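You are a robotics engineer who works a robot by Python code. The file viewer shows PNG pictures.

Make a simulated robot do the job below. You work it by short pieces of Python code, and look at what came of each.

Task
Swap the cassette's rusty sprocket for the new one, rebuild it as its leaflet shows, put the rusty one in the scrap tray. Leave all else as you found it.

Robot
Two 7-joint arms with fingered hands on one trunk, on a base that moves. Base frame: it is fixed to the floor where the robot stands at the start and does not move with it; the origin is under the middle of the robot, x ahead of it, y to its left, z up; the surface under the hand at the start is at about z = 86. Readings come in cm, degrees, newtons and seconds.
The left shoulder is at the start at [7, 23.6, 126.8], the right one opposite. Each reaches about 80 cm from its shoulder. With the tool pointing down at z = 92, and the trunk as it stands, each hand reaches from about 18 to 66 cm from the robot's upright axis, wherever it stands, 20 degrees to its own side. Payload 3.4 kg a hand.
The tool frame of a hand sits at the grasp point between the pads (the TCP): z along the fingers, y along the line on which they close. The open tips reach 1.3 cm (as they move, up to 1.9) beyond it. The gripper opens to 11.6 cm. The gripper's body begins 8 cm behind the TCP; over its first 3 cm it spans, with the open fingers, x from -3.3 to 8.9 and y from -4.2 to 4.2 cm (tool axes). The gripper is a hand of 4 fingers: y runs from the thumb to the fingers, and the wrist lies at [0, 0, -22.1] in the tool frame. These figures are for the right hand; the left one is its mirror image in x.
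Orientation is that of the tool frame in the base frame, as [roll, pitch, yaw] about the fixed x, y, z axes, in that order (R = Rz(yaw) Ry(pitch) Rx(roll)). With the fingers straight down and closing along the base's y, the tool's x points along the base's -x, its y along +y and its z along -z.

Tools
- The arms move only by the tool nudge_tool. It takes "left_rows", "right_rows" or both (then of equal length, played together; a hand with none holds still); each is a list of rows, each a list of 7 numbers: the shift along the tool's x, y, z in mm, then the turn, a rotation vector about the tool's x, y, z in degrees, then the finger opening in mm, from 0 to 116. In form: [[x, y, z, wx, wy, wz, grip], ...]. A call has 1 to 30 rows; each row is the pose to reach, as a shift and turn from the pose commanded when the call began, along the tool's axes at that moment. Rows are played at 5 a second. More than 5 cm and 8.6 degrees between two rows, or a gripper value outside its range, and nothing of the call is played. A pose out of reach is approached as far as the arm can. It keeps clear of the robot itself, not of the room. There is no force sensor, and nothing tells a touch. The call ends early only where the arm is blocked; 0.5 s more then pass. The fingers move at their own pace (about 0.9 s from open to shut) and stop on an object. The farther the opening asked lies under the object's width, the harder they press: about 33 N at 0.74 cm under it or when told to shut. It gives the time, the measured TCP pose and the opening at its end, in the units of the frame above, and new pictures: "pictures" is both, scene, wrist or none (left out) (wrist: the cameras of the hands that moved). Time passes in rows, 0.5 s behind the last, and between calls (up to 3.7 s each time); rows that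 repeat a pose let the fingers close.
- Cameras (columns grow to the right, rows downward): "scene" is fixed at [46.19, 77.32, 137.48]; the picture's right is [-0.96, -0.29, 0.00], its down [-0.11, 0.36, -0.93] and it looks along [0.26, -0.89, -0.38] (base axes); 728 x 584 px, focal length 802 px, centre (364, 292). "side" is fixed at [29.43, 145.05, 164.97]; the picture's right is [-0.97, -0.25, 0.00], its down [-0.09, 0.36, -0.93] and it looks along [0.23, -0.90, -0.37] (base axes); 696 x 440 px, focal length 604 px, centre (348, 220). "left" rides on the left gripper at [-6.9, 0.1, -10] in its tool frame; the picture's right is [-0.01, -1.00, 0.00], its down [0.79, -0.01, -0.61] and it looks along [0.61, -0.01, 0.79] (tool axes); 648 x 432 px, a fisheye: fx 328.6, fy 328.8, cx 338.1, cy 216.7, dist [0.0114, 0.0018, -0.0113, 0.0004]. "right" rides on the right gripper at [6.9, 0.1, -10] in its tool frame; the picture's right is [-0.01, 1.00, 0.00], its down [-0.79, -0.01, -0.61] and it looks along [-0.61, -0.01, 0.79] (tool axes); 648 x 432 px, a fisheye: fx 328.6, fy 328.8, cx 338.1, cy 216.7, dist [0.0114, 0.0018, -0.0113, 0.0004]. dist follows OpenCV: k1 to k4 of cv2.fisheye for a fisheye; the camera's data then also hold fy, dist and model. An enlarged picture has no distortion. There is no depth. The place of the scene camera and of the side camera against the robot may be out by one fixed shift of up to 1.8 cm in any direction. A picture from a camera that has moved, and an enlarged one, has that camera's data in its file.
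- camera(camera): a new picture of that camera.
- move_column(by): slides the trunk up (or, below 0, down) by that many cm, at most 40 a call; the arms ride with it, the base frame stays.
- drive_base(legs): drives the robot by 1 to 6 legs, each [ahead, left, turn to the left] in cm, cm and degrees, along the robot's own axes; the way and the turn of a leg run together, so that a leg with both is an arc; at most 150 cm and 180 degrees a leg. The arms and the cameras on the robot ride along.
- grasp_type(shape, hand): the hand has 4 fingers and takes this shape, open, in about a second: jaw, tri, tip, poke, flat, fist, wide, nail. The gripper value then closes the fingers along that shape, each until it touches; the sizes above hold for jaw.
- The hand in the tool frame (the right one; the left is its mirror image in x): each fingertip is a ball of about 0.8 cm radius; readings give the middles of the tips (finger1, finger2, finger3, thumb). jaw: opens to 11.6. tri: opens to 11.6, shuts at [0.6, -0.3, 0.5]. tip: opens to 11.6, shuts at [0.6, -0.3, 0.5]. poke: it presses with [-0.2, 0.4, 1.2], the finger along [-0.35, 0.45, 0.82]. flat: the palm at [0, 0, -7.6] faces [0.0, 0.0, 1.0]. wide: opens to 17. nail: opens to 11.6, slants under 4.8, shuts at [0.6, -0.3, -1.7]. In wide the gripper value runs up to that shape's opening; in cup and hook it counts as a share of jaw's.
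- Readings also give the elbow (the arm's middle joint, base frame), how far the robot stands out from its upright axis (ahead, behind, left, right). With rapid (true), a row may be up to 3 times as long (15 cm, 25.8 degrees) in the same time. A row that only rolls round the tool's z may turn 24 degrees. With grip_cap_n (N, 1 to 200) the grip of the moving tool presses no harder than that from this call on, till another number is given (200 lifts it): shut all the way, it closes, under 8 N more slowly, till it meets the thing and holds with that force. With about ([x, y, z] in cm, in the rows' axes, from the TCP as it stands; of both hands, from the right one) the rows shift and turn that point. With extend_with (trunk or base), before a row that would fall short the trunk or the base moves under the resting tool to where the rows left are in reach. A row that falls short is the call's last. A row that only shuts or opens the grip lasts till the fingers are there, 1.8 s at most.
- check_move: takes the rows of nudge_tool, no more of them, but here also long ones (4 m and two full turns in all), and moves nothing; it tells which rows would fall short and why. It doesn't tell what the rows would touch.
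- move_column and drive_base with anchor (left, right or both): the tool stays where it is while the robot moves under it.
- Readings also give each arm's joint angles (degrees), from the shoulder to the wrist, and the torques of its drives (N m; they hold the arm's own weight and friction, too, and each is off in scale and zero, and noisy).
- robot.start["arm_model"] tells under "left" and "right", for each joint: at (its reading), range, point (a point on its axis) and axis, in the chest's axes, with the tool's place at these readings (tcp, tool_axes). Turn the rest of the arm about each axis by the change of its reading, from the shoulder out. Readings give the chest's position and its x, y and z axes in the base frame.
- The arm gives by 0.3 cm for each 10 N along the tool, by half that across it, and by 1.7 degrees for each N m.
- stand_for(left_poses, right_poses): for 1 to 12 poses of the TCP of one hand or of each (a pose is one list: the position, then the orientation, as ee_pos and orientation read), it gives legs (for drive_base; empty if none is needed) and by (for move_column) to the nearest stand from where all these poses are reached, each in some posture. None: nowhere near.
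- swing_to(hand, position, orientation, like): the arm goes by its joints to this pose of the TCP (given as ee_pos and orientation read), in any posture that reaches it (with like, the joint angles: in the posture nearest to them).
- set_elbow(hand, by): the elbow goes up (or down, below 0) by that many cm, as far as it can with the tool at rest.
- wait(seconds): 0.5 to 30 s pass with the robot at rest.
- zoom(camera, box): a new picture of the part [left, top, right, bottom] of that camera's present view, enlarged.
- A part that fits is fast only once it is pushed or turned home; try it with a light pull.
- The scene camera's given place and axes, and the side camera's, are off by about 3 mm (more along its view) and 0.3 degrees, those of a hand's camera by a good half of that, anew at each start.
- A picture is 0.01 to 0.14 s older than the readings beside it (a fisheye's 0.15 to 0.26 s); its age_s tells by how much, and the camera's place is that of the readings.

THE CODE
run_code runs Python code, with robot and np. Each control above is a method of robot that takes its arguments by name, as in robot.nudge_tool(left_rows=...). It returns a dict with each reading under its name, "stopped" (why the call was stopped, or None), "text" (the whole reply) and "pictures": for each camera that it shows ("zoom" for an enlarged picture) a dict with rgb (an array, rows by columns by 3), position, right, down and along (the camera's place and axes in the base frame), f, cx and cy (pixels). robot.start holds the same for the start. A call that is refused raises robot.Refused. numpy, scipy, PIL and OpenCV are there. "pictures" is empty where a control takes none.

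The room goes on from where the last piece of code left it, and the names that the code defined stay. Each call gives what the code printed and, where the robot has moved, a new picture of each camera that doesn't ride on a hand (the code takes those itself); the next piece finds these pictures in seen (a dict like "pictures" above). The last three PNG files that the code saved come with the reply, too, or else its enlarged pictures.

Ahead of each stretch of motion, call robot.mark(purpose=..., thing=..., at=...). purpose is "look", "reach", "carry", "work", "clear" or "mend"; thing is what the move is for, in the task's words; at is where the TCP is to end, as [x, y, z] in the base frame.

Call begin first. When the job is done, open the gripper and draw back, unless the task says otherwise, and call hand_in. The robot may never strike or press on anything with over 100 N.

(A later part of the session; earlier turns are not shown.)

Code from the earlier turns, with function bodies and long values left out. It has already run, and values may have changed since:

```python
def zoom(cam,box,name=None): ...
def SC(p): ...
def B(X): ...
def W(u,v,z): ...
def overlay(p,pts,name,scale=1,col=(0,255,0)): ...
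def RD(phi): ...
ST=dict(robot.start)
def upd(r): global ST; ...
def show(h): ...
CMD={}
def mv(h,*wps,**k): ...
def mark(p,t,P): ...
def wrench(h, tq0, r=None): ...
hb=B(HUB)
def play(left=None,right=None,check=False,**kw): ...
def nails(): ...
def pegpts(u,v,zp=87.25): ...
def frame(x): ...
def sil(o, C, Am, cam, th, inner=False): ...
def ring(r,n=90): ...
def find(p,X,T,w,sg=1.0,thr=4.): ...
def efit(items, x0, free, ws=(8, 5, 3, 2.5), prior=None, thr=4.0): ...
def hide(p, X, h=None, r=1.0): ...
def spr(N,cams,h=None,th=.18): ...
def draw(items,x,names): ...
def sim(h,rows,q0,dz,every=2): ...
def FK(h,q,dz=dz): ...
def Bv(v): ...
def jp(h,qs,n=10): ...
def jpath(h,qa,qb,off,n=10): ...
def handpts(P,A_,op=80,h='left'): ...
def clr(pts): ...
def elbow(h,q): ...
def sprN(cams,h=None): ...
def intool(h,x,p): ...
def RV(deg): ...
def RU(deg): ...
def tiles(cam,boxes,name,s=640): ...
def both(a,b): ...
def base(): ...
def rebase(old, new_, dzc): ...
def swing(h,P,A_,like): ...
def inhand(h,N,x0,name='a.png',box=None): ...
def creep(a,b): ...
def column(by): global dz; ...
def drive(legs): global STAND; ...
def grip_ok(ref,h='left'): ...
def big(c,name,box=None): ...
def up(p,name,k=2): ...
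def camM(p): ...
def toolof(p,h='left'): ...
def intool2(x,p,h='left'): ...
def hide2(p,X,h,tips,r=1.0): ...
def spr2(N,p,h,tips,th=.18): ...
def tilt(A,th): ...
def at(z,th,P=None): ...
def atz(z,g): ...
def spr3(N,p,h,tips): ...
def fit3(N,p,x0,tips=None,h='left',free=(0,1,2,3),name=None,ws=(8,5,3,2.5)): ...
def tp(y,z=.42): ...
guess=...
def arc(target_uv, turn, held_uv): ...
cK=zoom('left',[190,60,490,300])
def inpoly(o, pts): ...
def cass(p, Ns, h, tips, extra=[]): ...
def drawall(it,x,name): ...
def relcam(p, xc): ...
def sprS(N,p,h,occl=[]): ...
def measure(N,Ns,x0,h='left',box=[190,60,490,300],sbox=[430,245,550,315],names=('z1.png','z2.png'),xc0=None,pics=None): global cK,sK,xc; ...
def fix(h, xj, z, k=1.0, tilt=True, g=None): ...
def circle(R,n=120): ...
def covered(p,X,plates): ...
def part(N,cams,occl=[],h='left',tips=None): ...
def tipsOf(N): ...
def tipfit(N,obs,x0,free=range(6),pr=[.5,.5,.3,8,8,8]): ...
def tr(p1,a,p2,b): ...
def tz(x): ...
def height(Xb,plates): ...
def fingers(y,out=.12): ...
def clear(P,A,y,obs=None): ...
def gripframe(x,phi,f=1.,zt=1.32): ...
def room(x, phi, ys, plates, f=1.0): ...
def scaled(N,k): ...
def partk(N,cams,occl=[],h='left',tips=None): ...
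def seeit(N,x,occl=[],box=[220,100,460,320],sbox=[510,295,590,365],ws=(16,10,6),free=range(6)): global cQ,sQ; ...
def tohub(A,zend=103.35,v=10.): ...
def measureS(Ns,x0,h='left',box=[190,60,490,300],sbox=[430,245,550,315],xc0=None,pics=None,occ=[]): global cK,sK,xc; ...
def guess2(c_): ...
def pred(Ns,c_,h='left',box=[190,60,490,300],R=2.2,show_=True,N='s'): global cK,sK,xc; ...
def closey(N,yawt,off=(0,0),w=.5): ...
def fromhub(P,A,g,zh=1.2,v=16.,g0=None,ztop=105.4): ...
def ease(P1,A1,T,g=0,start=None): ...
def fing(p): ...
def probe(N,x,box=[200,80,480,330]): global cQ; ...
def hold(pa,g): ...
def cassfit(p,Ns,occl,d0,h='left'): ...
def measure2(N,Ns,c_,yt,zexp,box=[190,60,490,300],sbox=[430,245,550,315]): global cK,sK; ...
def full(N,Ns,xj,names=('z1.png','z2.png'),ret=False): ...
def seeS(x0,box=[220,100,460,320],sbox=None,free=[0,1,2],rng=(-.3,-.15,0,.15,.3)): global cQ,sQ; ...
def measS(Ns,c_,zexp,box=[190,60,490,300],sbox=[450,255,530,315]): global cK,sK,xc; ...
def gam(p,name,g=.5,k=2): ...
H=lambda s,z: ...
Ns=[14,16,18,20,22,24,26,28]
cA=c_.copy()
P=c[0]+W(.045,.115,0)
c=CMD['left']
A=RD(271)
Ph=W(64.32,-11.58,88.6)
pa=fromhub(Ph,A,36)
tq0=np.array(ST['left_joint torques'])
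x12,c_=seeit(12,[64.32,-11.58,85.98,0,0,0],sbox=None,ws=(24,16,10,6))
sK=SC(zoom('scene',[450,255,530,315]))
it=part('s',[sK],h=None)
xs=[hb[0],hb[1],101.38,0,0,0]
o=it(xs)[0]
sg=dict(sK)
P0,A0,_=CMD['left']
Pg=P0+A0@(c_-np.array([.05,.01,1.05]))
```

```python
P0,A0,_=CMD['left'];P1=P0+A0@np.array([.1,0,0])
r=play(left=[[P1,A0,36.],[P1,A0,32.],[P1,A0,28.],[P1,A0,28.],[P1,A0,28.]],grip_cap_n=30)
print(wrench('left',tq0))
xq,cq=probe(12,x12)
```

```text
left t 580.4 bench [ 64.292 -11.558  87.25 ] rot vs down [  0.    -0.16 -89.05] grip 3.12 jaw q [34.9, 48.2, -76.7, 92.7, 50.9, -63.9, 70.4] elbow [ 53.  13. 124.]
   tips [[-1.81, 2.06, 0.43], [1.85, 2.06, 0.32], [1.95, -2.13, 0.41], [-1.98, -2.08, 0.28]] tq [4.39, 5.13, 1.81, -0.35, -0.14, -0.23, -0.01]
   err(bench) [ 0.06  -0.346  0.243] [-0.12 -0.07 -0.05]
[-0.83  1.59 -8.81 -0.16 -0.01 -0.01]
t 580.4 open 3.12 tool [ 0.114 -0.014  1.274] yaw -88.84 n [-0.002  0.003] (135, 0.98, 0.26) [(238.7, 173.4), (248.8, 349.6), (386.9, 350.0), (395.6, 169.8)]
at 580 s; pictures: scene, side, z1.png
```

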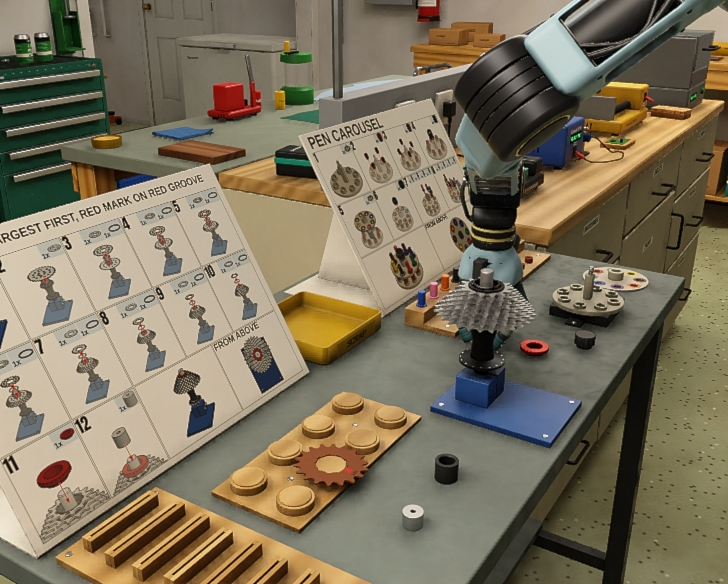

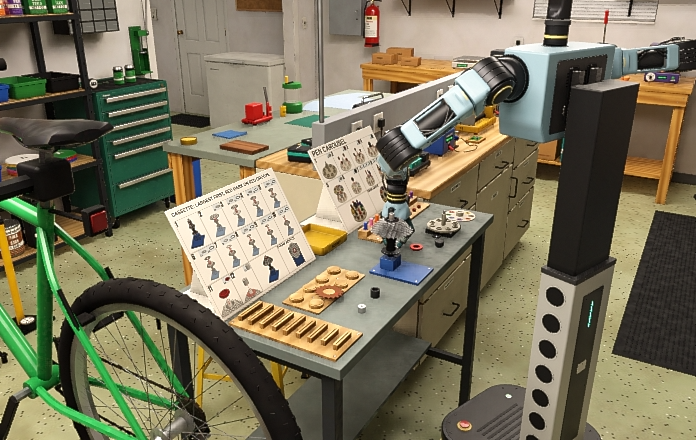

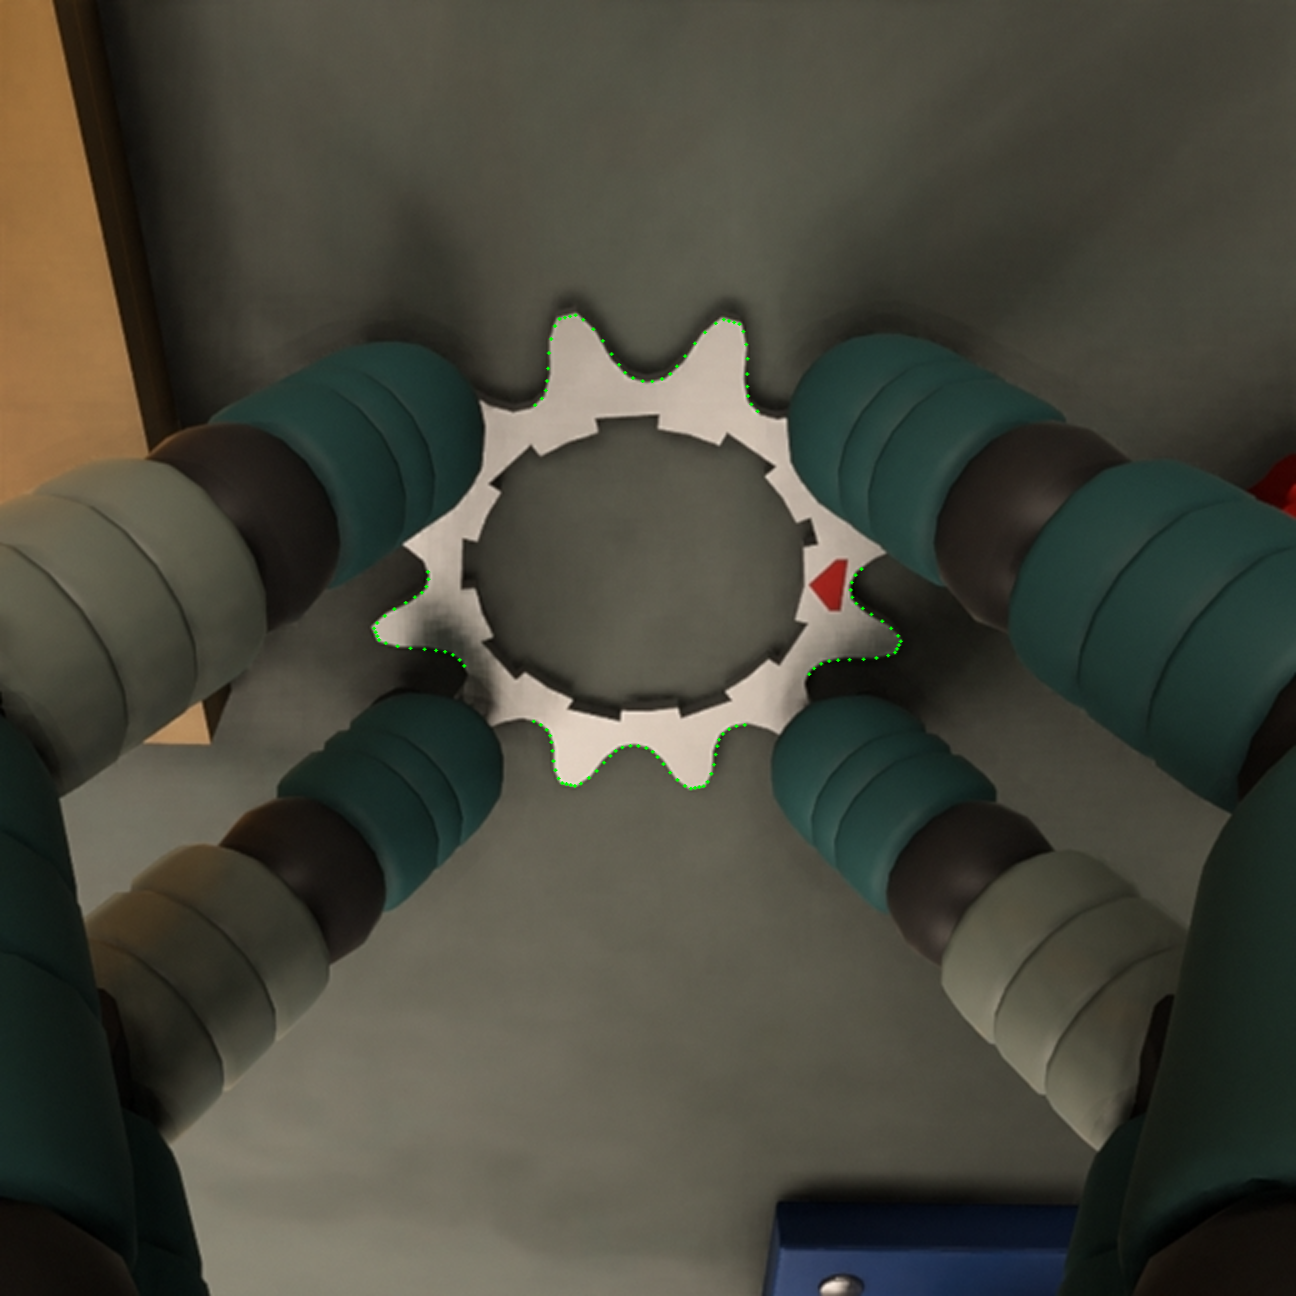

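```python
P0,A0,_=CMD['left'];P1=P0+np.array([0,0,1.0]);mark('carry','12T sprocket',P1)
r=play(left=ease(P1,A0,1.0,28))
yt=-88.84
def pg():
    x=guess(cq,yt);x[:3]=guess2(cq);return probe(12,x)
xq,c1=pg()
upd(robot.wait(seconds=1.0));xq,c1=pg()
upd(robot.wait(seconds=1.0));xq,c1=pg()
```

```text
left t 582.0 bench [ 64.263 -11.379  87.98 ] rot vs down [ -0.     0.   -88.85] grip 2.88 jaw q [35.2, 49.1, -76.3, 94.4, 51.3, -65.0, 70.7] elbow [ 53.  13. 125.]
   tips [[-1.81, 2.06, 0.43], [1.89, 2.16, 0.4], [1.95, -2.13, 0.41], [-2.02, -2.11, 0.36]] tq [7.57, 4.74, 4.43, 1.61, -0.11, -0.12, -0.04]
   err(bench) [ 0.031 -0.167 -0.027] [0.   0.   0.15]
t 582.0 open 2.88 tool [ 0.114 -0.016  1.325] yaw -88.78 n [ 0.013 -0.001] (137, 0.95, 0.26) [(239.2, 173.6), (249.3, 348.0), (386.5, 348.0), (395.5, 169.6)]
t 583.0 open 2.95 tool [ 0.167 -0.007  1.348] yaw -87.64 n [ 0.013 -0.002] (137, 0.97, 0.26) [(239.6, 173.0), (247.3, 347.4), (385.6, 348.5), (396.8, 173.6)]
t 584.0 open 2.97 tool [ 0.167 -0.035  1.34 ] yaw -87.47 n [ 0.011 -0.005] (137, 0.96, 0.27) [(241.2, 173.1), (247.8, 347.8), (385.2, 348.7), (398.4, 173.7)]
at 584 s; pictures: scene, side, z1.png
```

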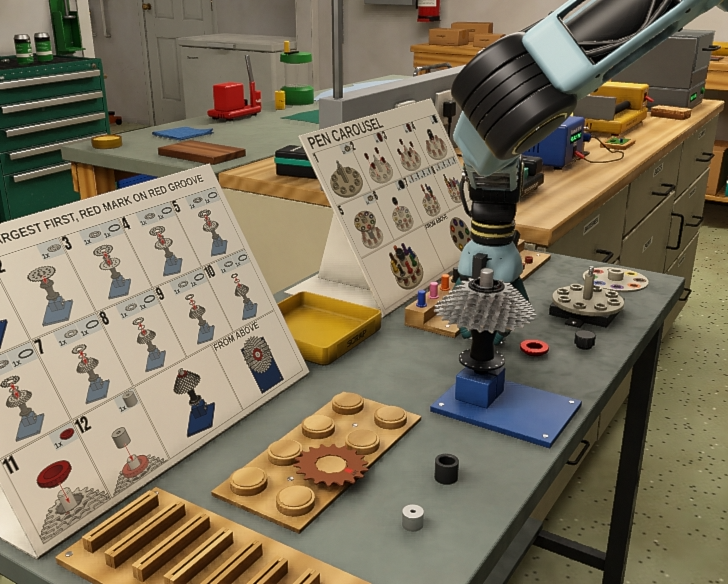

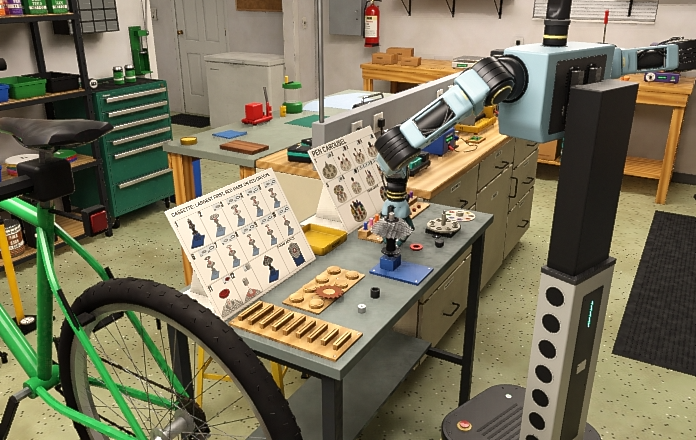

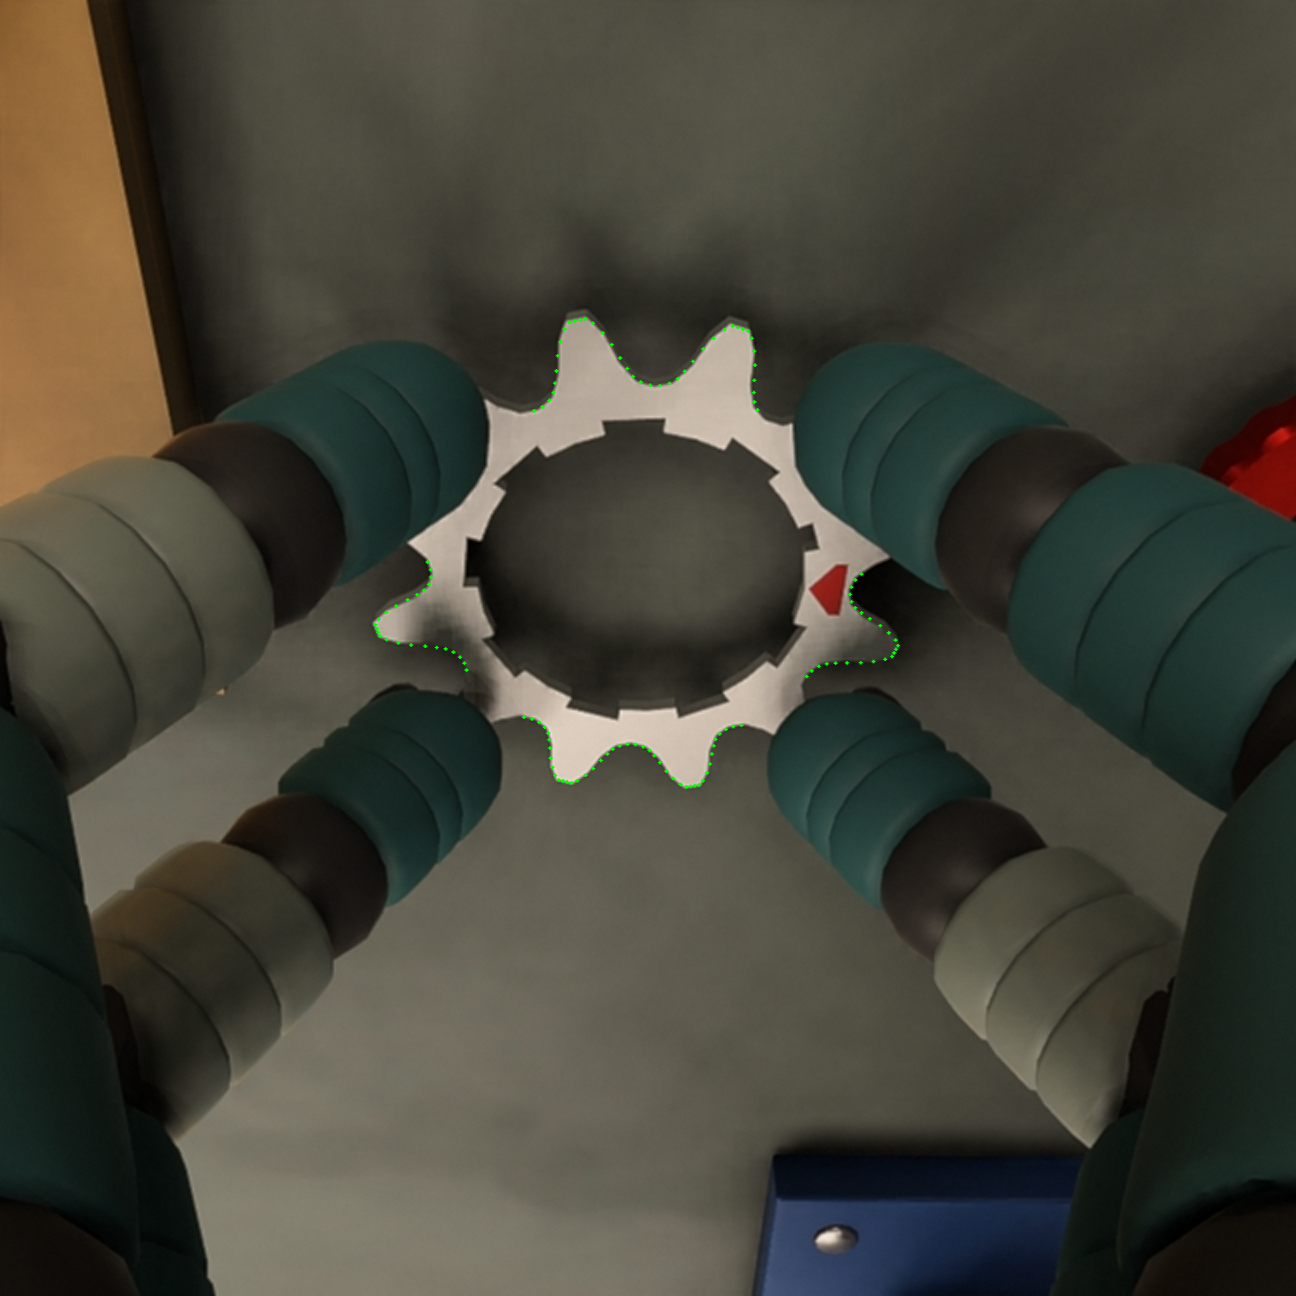

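```python
cq=c1;yt=-87.5
upd(robot.wait(seconds=0.8));xq,c1=pg()
upd(robot.wait(seconds=0.8));xq,c1=pg()
print(np.array(list(ST['left_fingertips'].values())) if isinstance(ST['left_fingertips'],dict) else ST['left_fingertips'])
```

```text
t 584.8 open 2.97 tool [ 0.167 -0.034  1.338] yaw -87.48 n [ 0.011 -0.004] (137, 0.96, 0.27) [(241.2, 173.1), (248.0, 347.7), (385.0, 348.7), (398.4, 173.6)]
t 585.6 open 2.97 tool [ 0.167 -0.035  1.338] yaw -87.48 n [ 0.011 -0.005] (136, 0.96, 0.27) [(241.3, 173.1), (248.0, 347.7), (384.9, 348.8), (398.5, 173.7)]
[[-1.97, 2.02, 0.4], [1.89, 2.16, 0.4], [1.95, -2.13, 0.41], [-1.87, -2.09, 0.34]]
at 586 s; pictures: scene, side, z1.png
```

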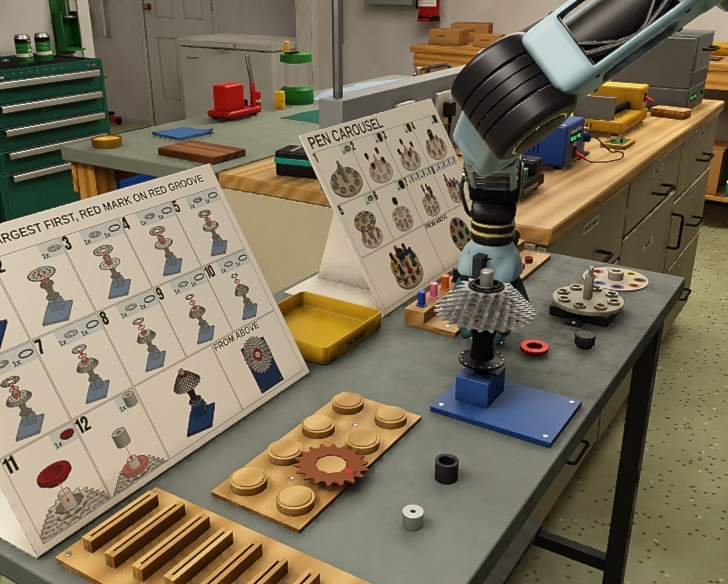

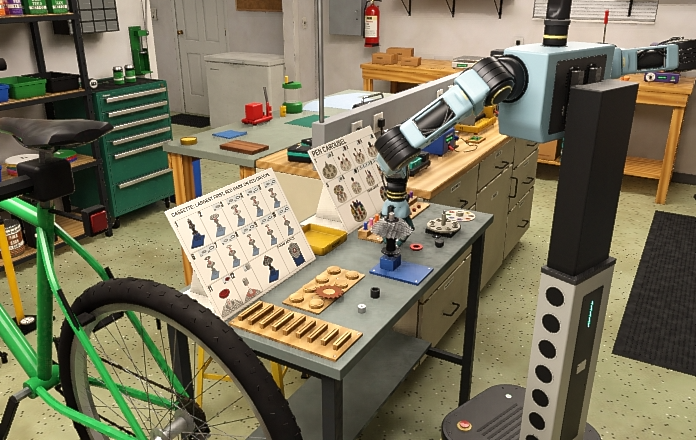

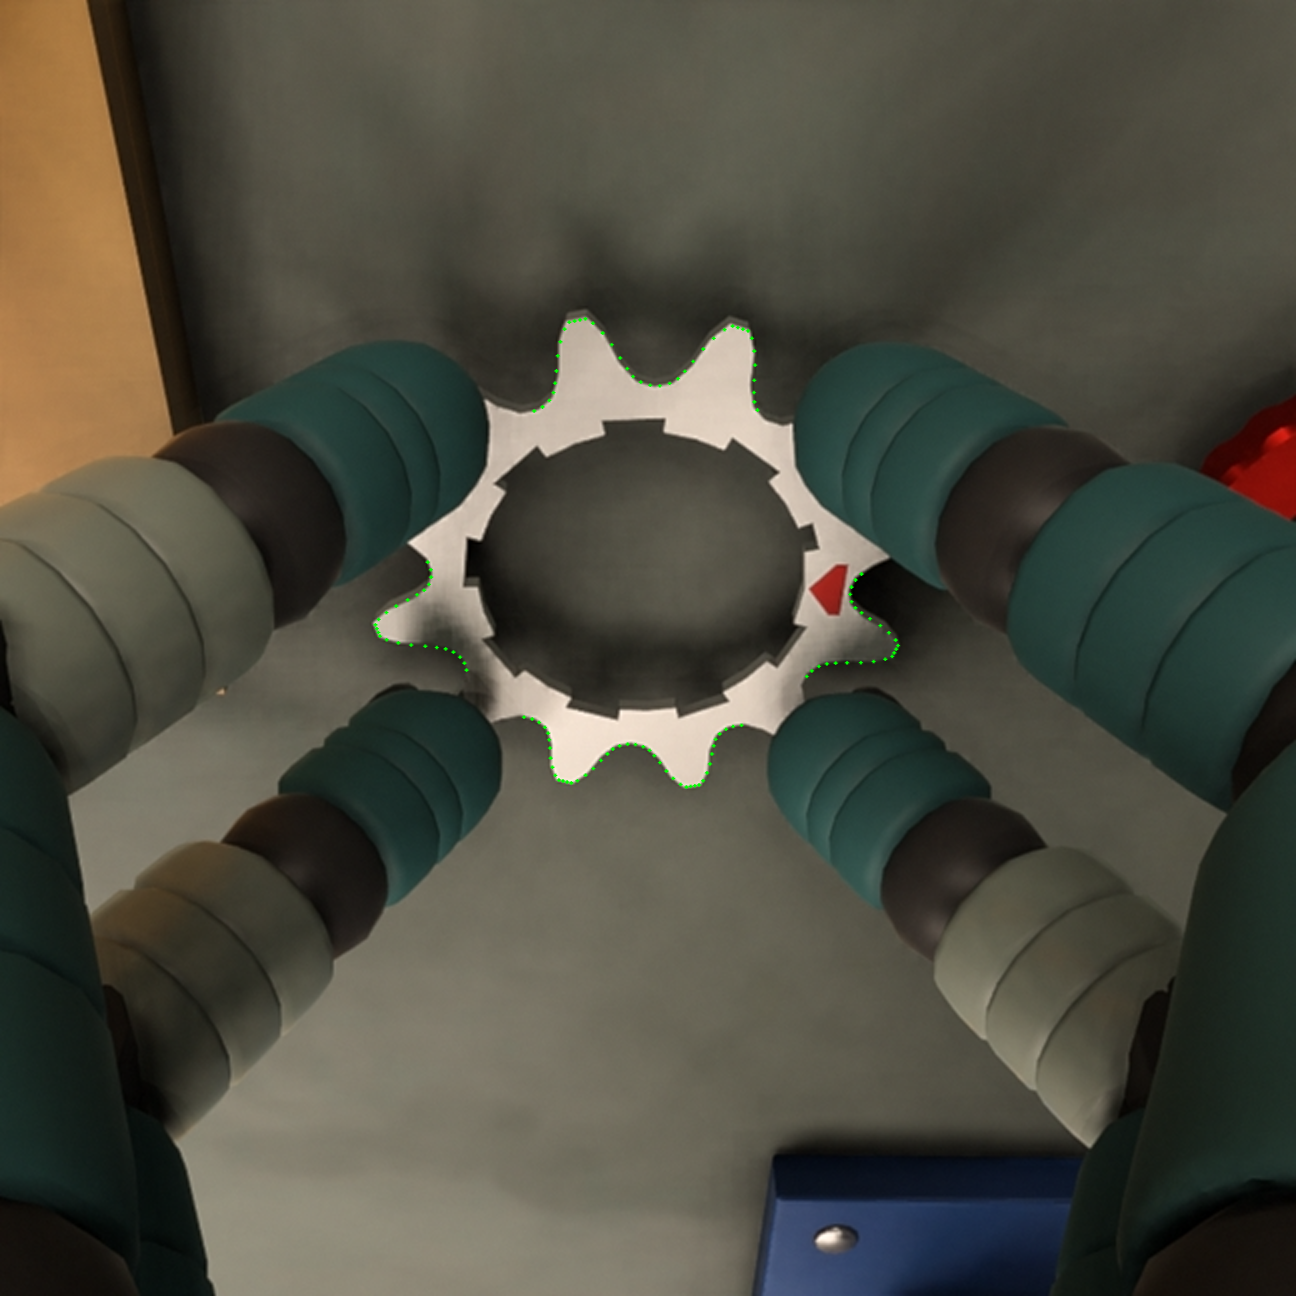

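```python
cq=c1;print(xq.round(2))
A=RD(271-xq[3]);off=-(A@np.array([cq[0],cq[1],0]))
b=B(CMD['left'][0]);d=np.array([b[0]-hb[0],b[1]-hb[1]]);L=np.linalg.norm(d);d/=L;print(L)
pt=lambda s,z:W(hb[0]+d[0]*s,hb[1]+d[1]*s,z)+off
pa=hold(mv('left',(pt(L-.3,b[2]+2),CMD['left'][1],0,4.5),(pt(14.5,101.5),A,0),(pt(7.5,105.7),A,0),(pt(0,105.7),A,0,6.5),(pt(0,105.0),A,0,3),(pt(0,103.4),A,0,3.5),v=7.5,w=30,blend=4),28)
print(len(pa));print(play(left=pa,check=True)['text'][:200])
```

```text
[ 64.29 -11.03  86.56  -1.55  -0.65  -0.37]
17.31208399409357
28
Traceback (most recent call last):
  File "code259", line 6, in <module>
    print(len(pa));print(play(left=pa,check=True)['text'][:200])
                         ~~~~~~~~~~~~~~~~~~~~~~~~^^^^^^^^
TypeError: string indices must be integers, not 'str'
at 586 s; pictures: scene, side
```

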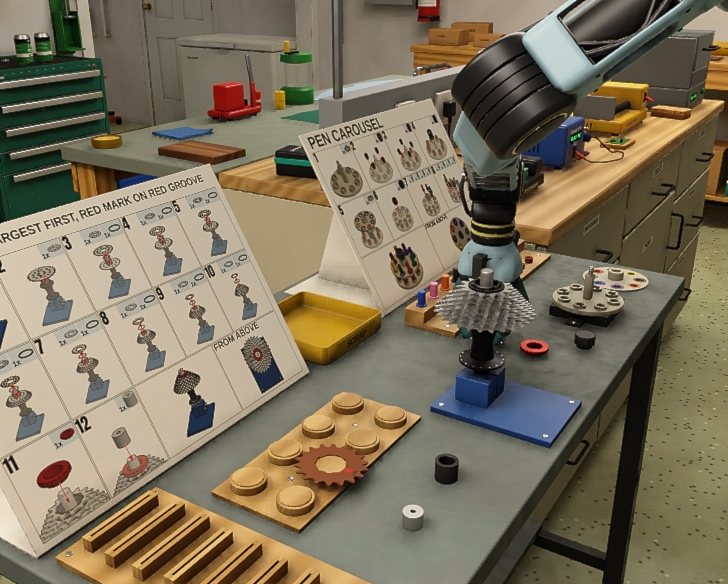

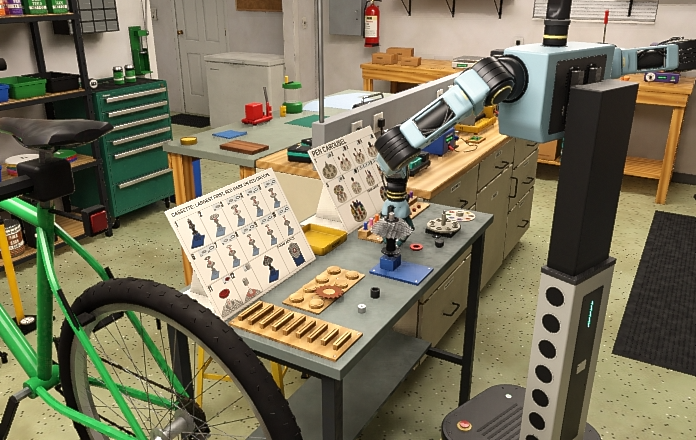

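```python
s=play(left=pa,check=True);print(s[:200])
mark('carry','12T sprocket',pa[-1][0])
r=play(left=pa);tq0=np.array(ST['left_joint torques'])
xj=measure2(12,Ns,cq,yt,102.06);xf=full(12,Ns,xj)
```

```text
every row is in reach
left fingertips at the last pose, as now bent (base frame): [[58.5, -13.3, 102.9], [59.5, -9.6, 102.9], [55.3, -8.6, 102.9], [54.5, -12.4, 102.9]]
left t 591.6 bench [ 57.833   4.716 103.31 ] rot vs down [  0.07   0.24 -87.45] grip 2.95 jaw q [33.9, 100.2, -72.7, 134.2, 67.3, -57.2, 64.8] elbow [ 44.  25. 143.]
   tips [[-1.97, 2.02, 0.4], [1.89, 2.16, 0.4], [1.95, -2.13, 0.41], [-1.87, -2.09, 0.34]] tq [1.91, 6.98, 3.49, -0.26, -0.21, -0.06, 0.03]
   err(bench) [-0.021  0.015 -0.09 ] [0.22 0.05 0.  ]
held raw [ 57.868   4.842 101.944   0.019   0.      0.   ] (67, 0.9, 0.23) tool [ 0.17  -0.027  1.361]
cassette [57.943  4.974 99.917  0.226  0.     0.   ] (1011, 0.85, 0.48)
hand only: du dv -0.075 -0.132 z 101.905 yaw -0.21
joint:     du dv -0.068 -0.119 z 101.899 yaw -0.45 (206, 0.96, 0.3)
joint 6:   du dv -0.068 -0.121 z 101.913 yaw -0.50 tilt -0.48 -0.14 (212, 0.94, 0.28)
   full du dv -0.062 -0.120 z 101.912 yaw -0.44 tilt -0.44 -0.17 cam [ 0.017 -0.019  0.034  0.746  0.403  0.042] (1274, 0.88, 0.43)
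at 592 s; pictures: scene, side, z1.png, z2.png
```

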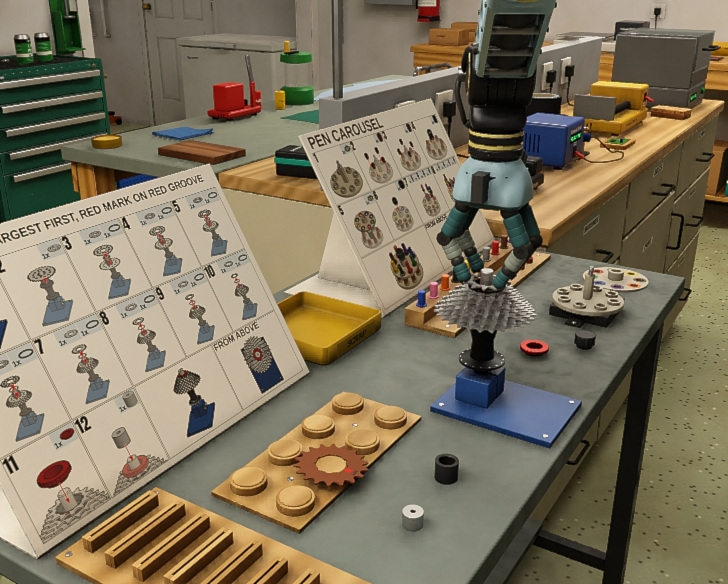

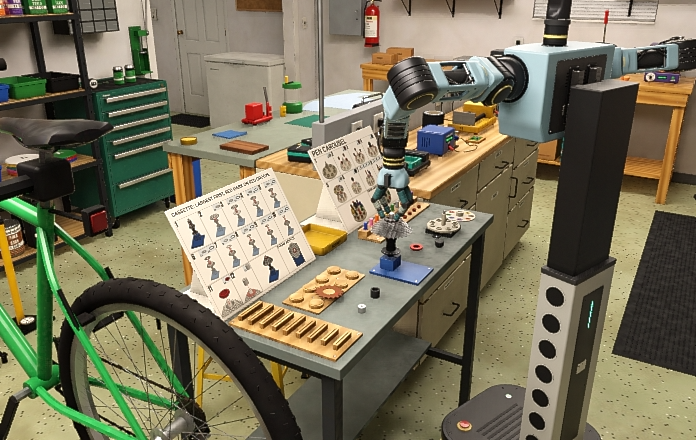

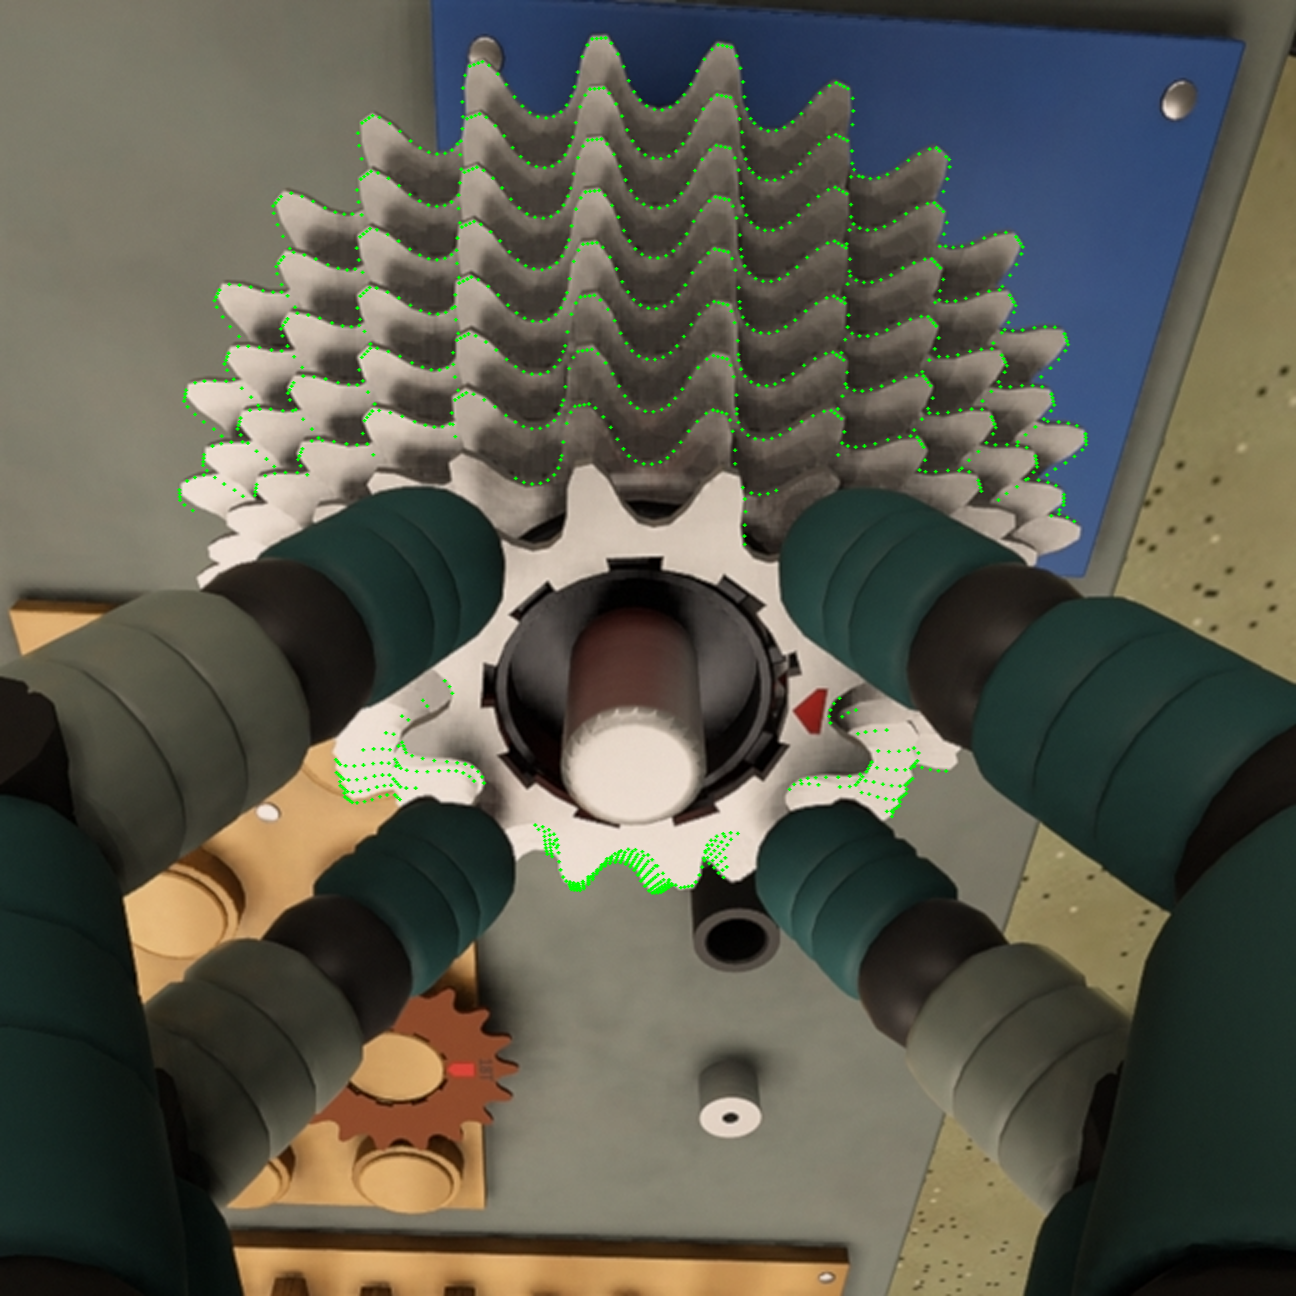

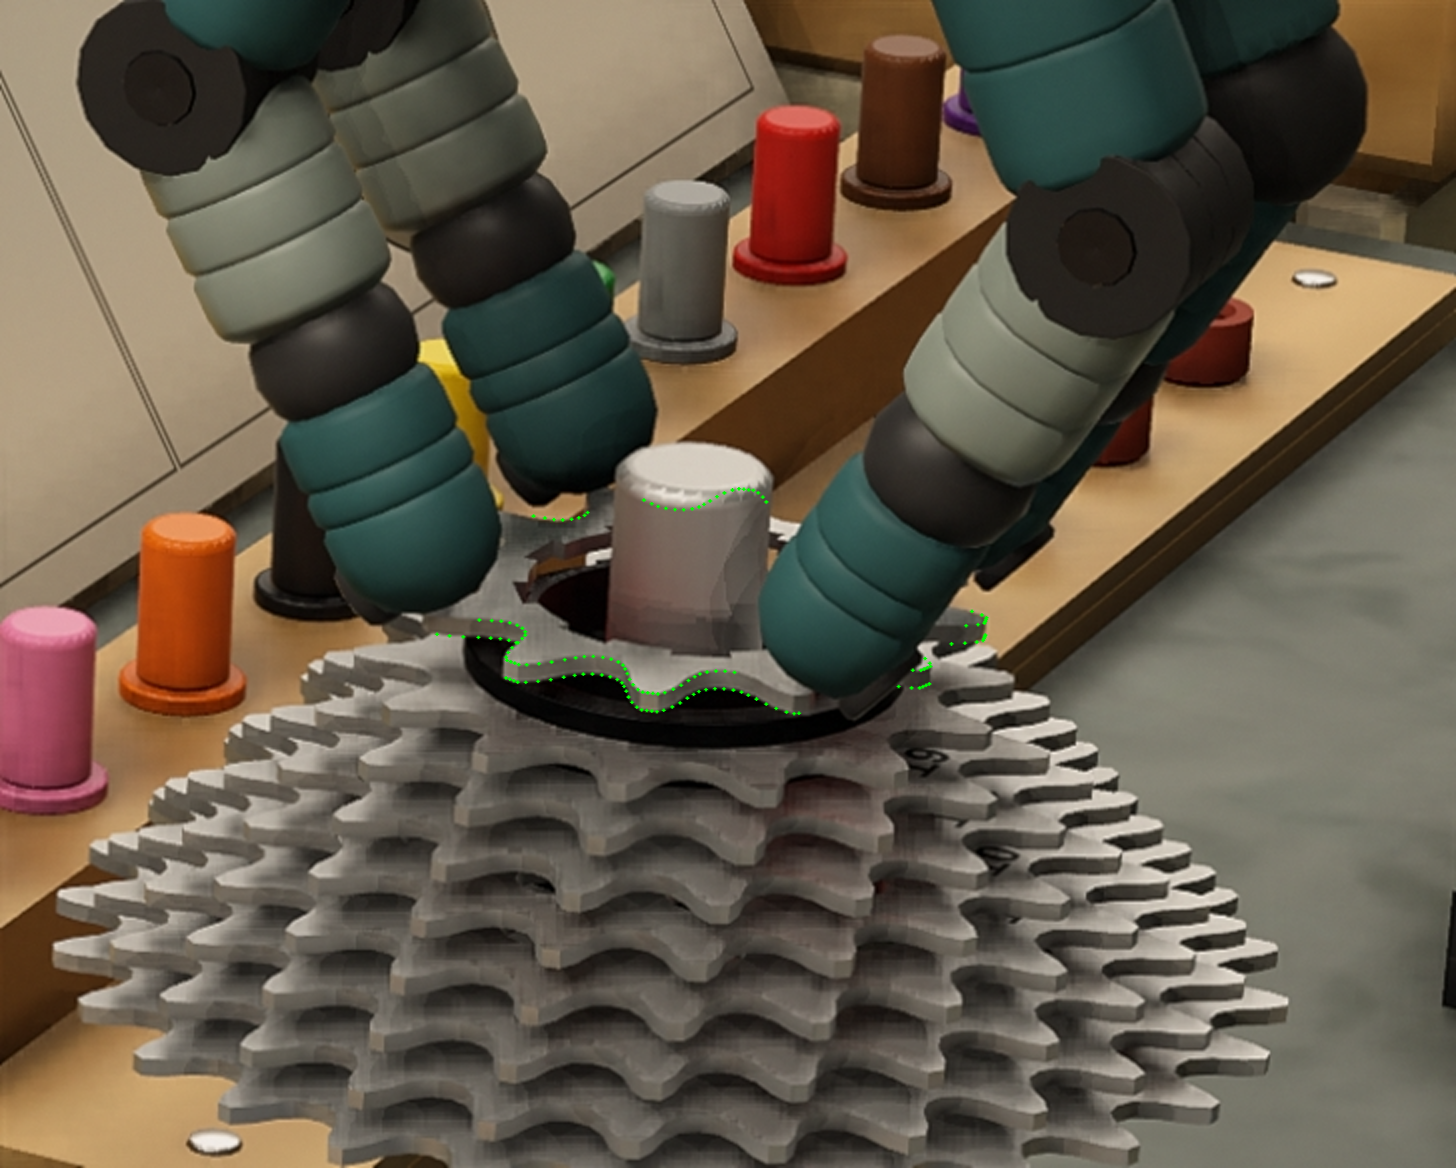

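```python
e=fix('left',xf,101.84,tilt=False,g=28);r=play(left=[e,e]);print(wrench('left',tq0))
cq=np.array([.17,-.03,1.35]);xj=measure2(12,Ns,cq,yt,101.84);xf=full(12,Ns,xj)
```

```text
left t 592.1 bench [ 57.893   4.796 103.29 ] rot vs down [  0.07   0.24 -87.45] grip 2.95 jaw q [33.8, 100.3, -72.7, 134.0, 67.4, -57.0, 64.5] elbow [ 44.  25. 143.]
   tips [[-1.97, 2.02, 0.4], [1.89, 2.16, 0.4], [1.95, -2.13, 0.41], [-1.87, -2.09, 0.34]] tq [2.45, 7.84, 4.14, -0.35, -0.07, -0.06, -0.03]
   err(bench) [-0.022 -0.026 -0.038] [ 0.22  0.05 -0.43]
[-0.32  0.89  3.75 -0.23  0.03 -0.04]
held raw [ 57.823   4.99  101.913   0.029   0.      0.   ] (60, 0.93, 0.25) tool [ 0.174 -0.029  1.364]
cassette [57.883  5.104 99.99   0.205  0.     0.   ] (1019, 0.87, 0.47)
hand only: du dv -0.060 -0.113 z 101.801 yaw -0.18
joint:     du dv -0.054 -0.147 z 101.842 yaw -0.34 (148, 0.84, 0.46)
joint 6:   du dv -0.060 -0.144 z 101.842 yaw -0.38 tilt -0.08 -0.32 (159, 0.86, 0.44)
   full du dv 0.014 -0.128 z 101.853 yaw -1.22 tilt -0.58 0.12 cam [ 0.024 -0.011  0.026  0.64   0.589  0.025] (1236, 0.88, 0.45)
at 592 s; pictures: scene, side, z1.png, z2.png
```

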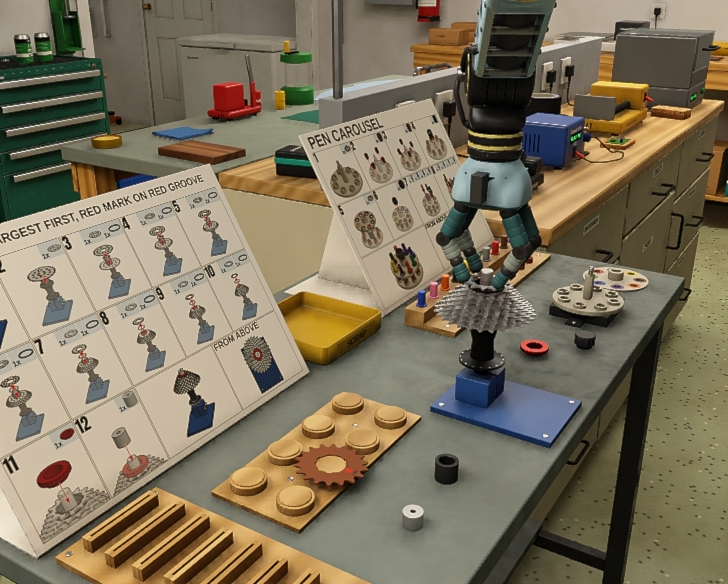

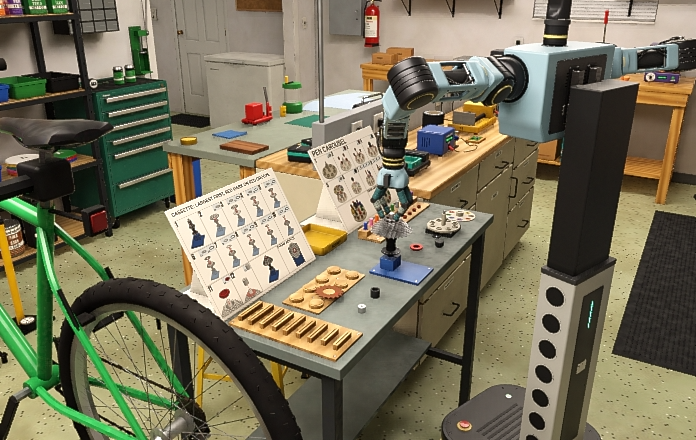

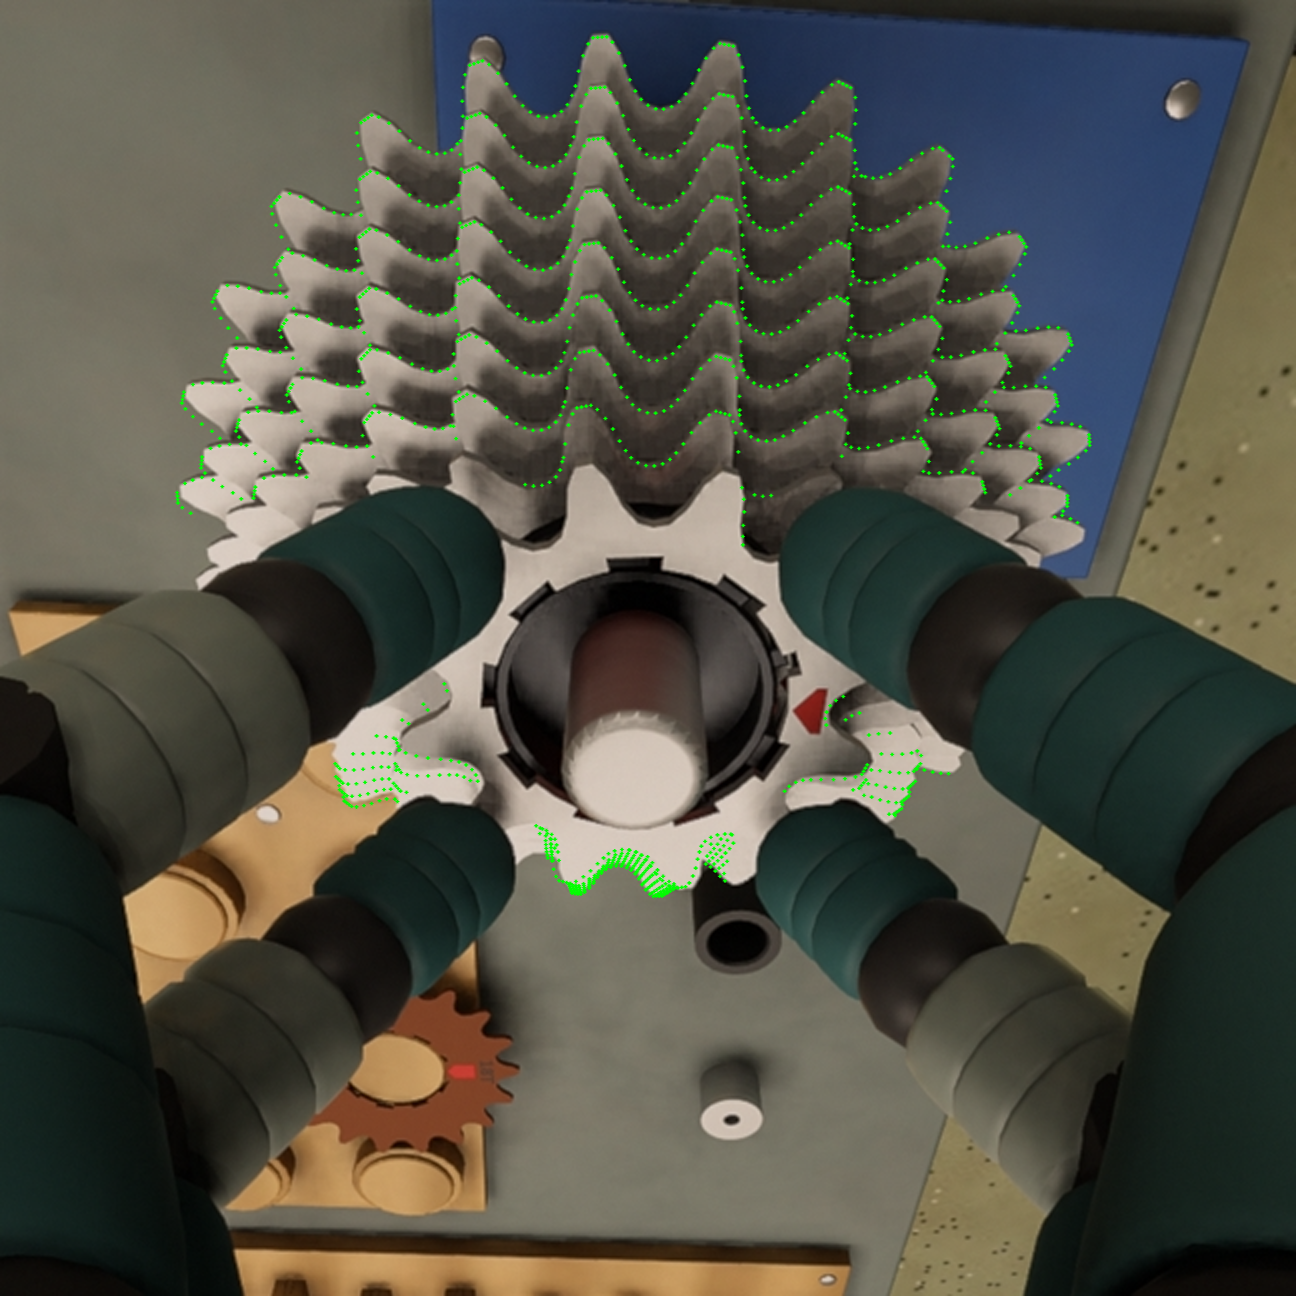

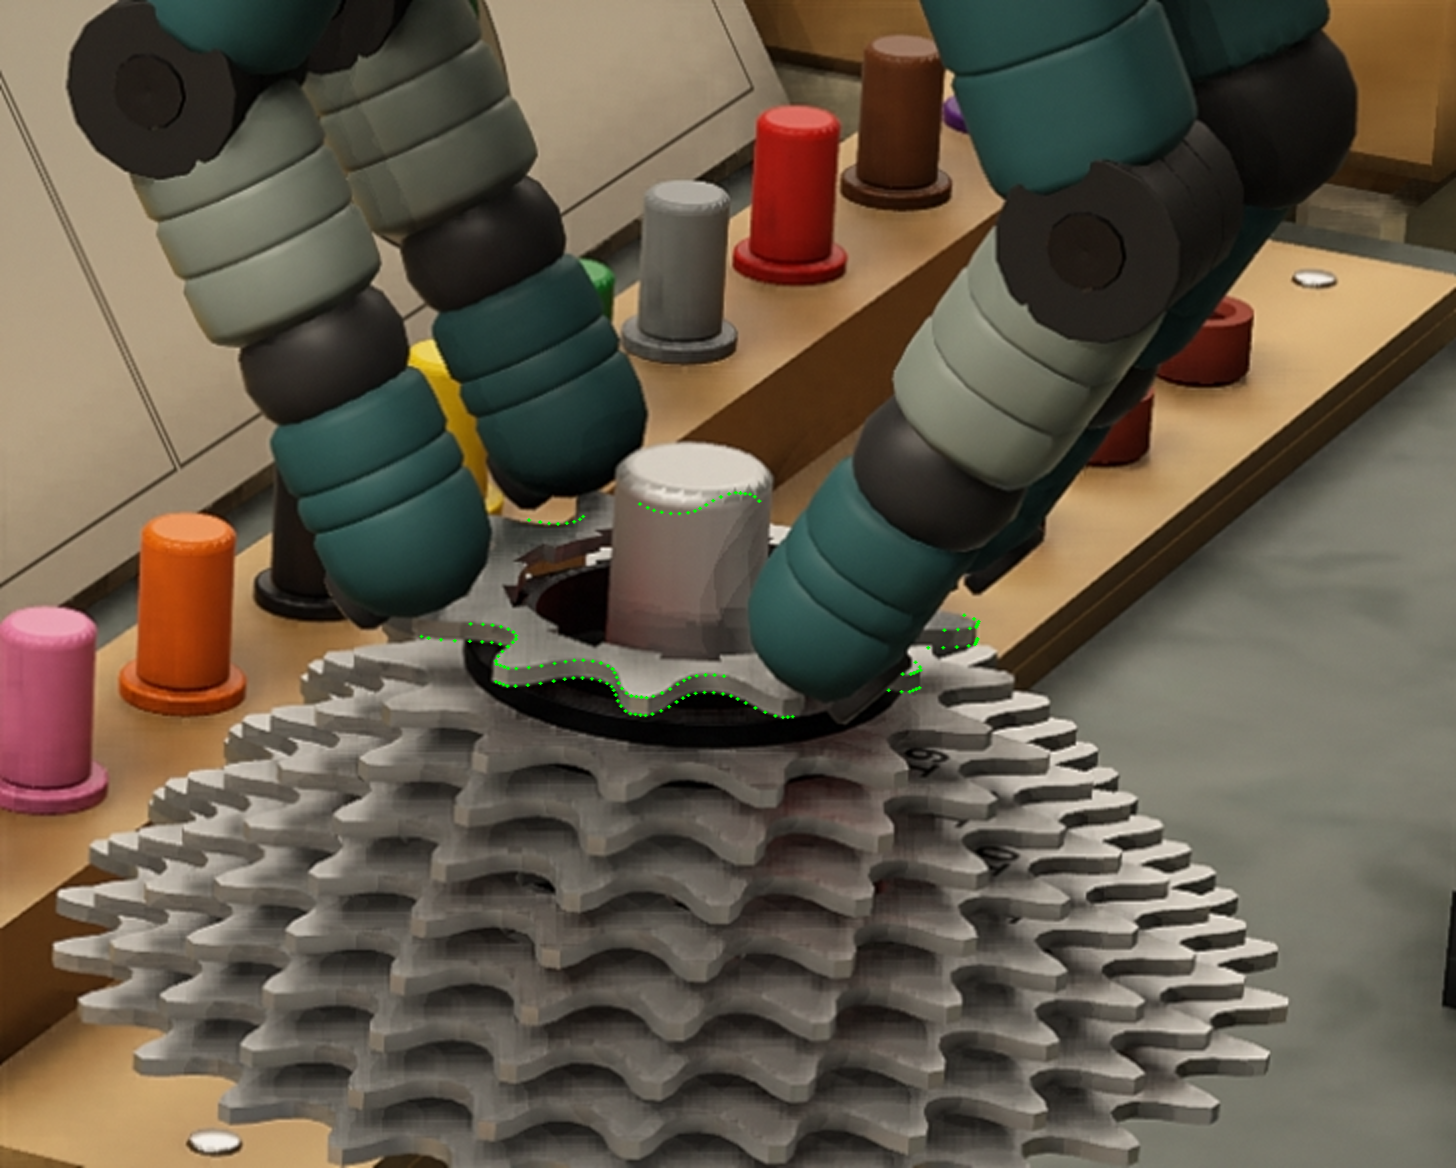

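```python
upd(robot.wait(seconds=0.5));show('left')
xj=measure2(12,Ns,cq,yt,101.84);xf=full(12,Ns,xj)
```

```text
left t 592.6 bench [ 57.898   4.818 103.29 ] rot vs down [  0.07   0.24 -87.45] grip 2.95 jaw q [33.8, 100.3, -72.7, 134.0, 67.4, -57.0, 64.5] elbow [ 44.  25. 143.]
   tips [[-1.97, 2.02, 0.4], [1.89, 2.16, 0.4], [1.95, -2.13, 0.41], [-1.87, -2.09, 0.34]] tq [2.7, 7.49, 3.81, 0.29, -0.09, -0.11, 0.05]
held raw [ 57.828   5.011 101.917   0.022   0.      0.   ] (63, 0.97, 0.21) tool [ 0.18  -0.032  1.361]
cassette [57.82   5.024 99.987  0.163  0.     0.   ] (1053, 0.83, 0.52)
hand only: du dv 0.008 -0.014 z 101.808 yaw -0.14
joint:     du dv 0.019 -0.053 z 101.858 yaw -0.42 (192, 0.96, 0.26)
joint 6:   du dv 0.019 -0.055 z 101.869 yaw -0.44 tilt -0.36 -0.15 (202, 0.96, 0.26)
   full du dv 0.029 -0.048 z 101.868 yaw -0.28 tilt -0.29 -0.19 cam [ 0.019 -0.009  0.012  0.599  0.361 -0.02 ] (1280, 0.86, 0.46)
at 593 s; pictures: scene, side, z1.png, z2.png
```

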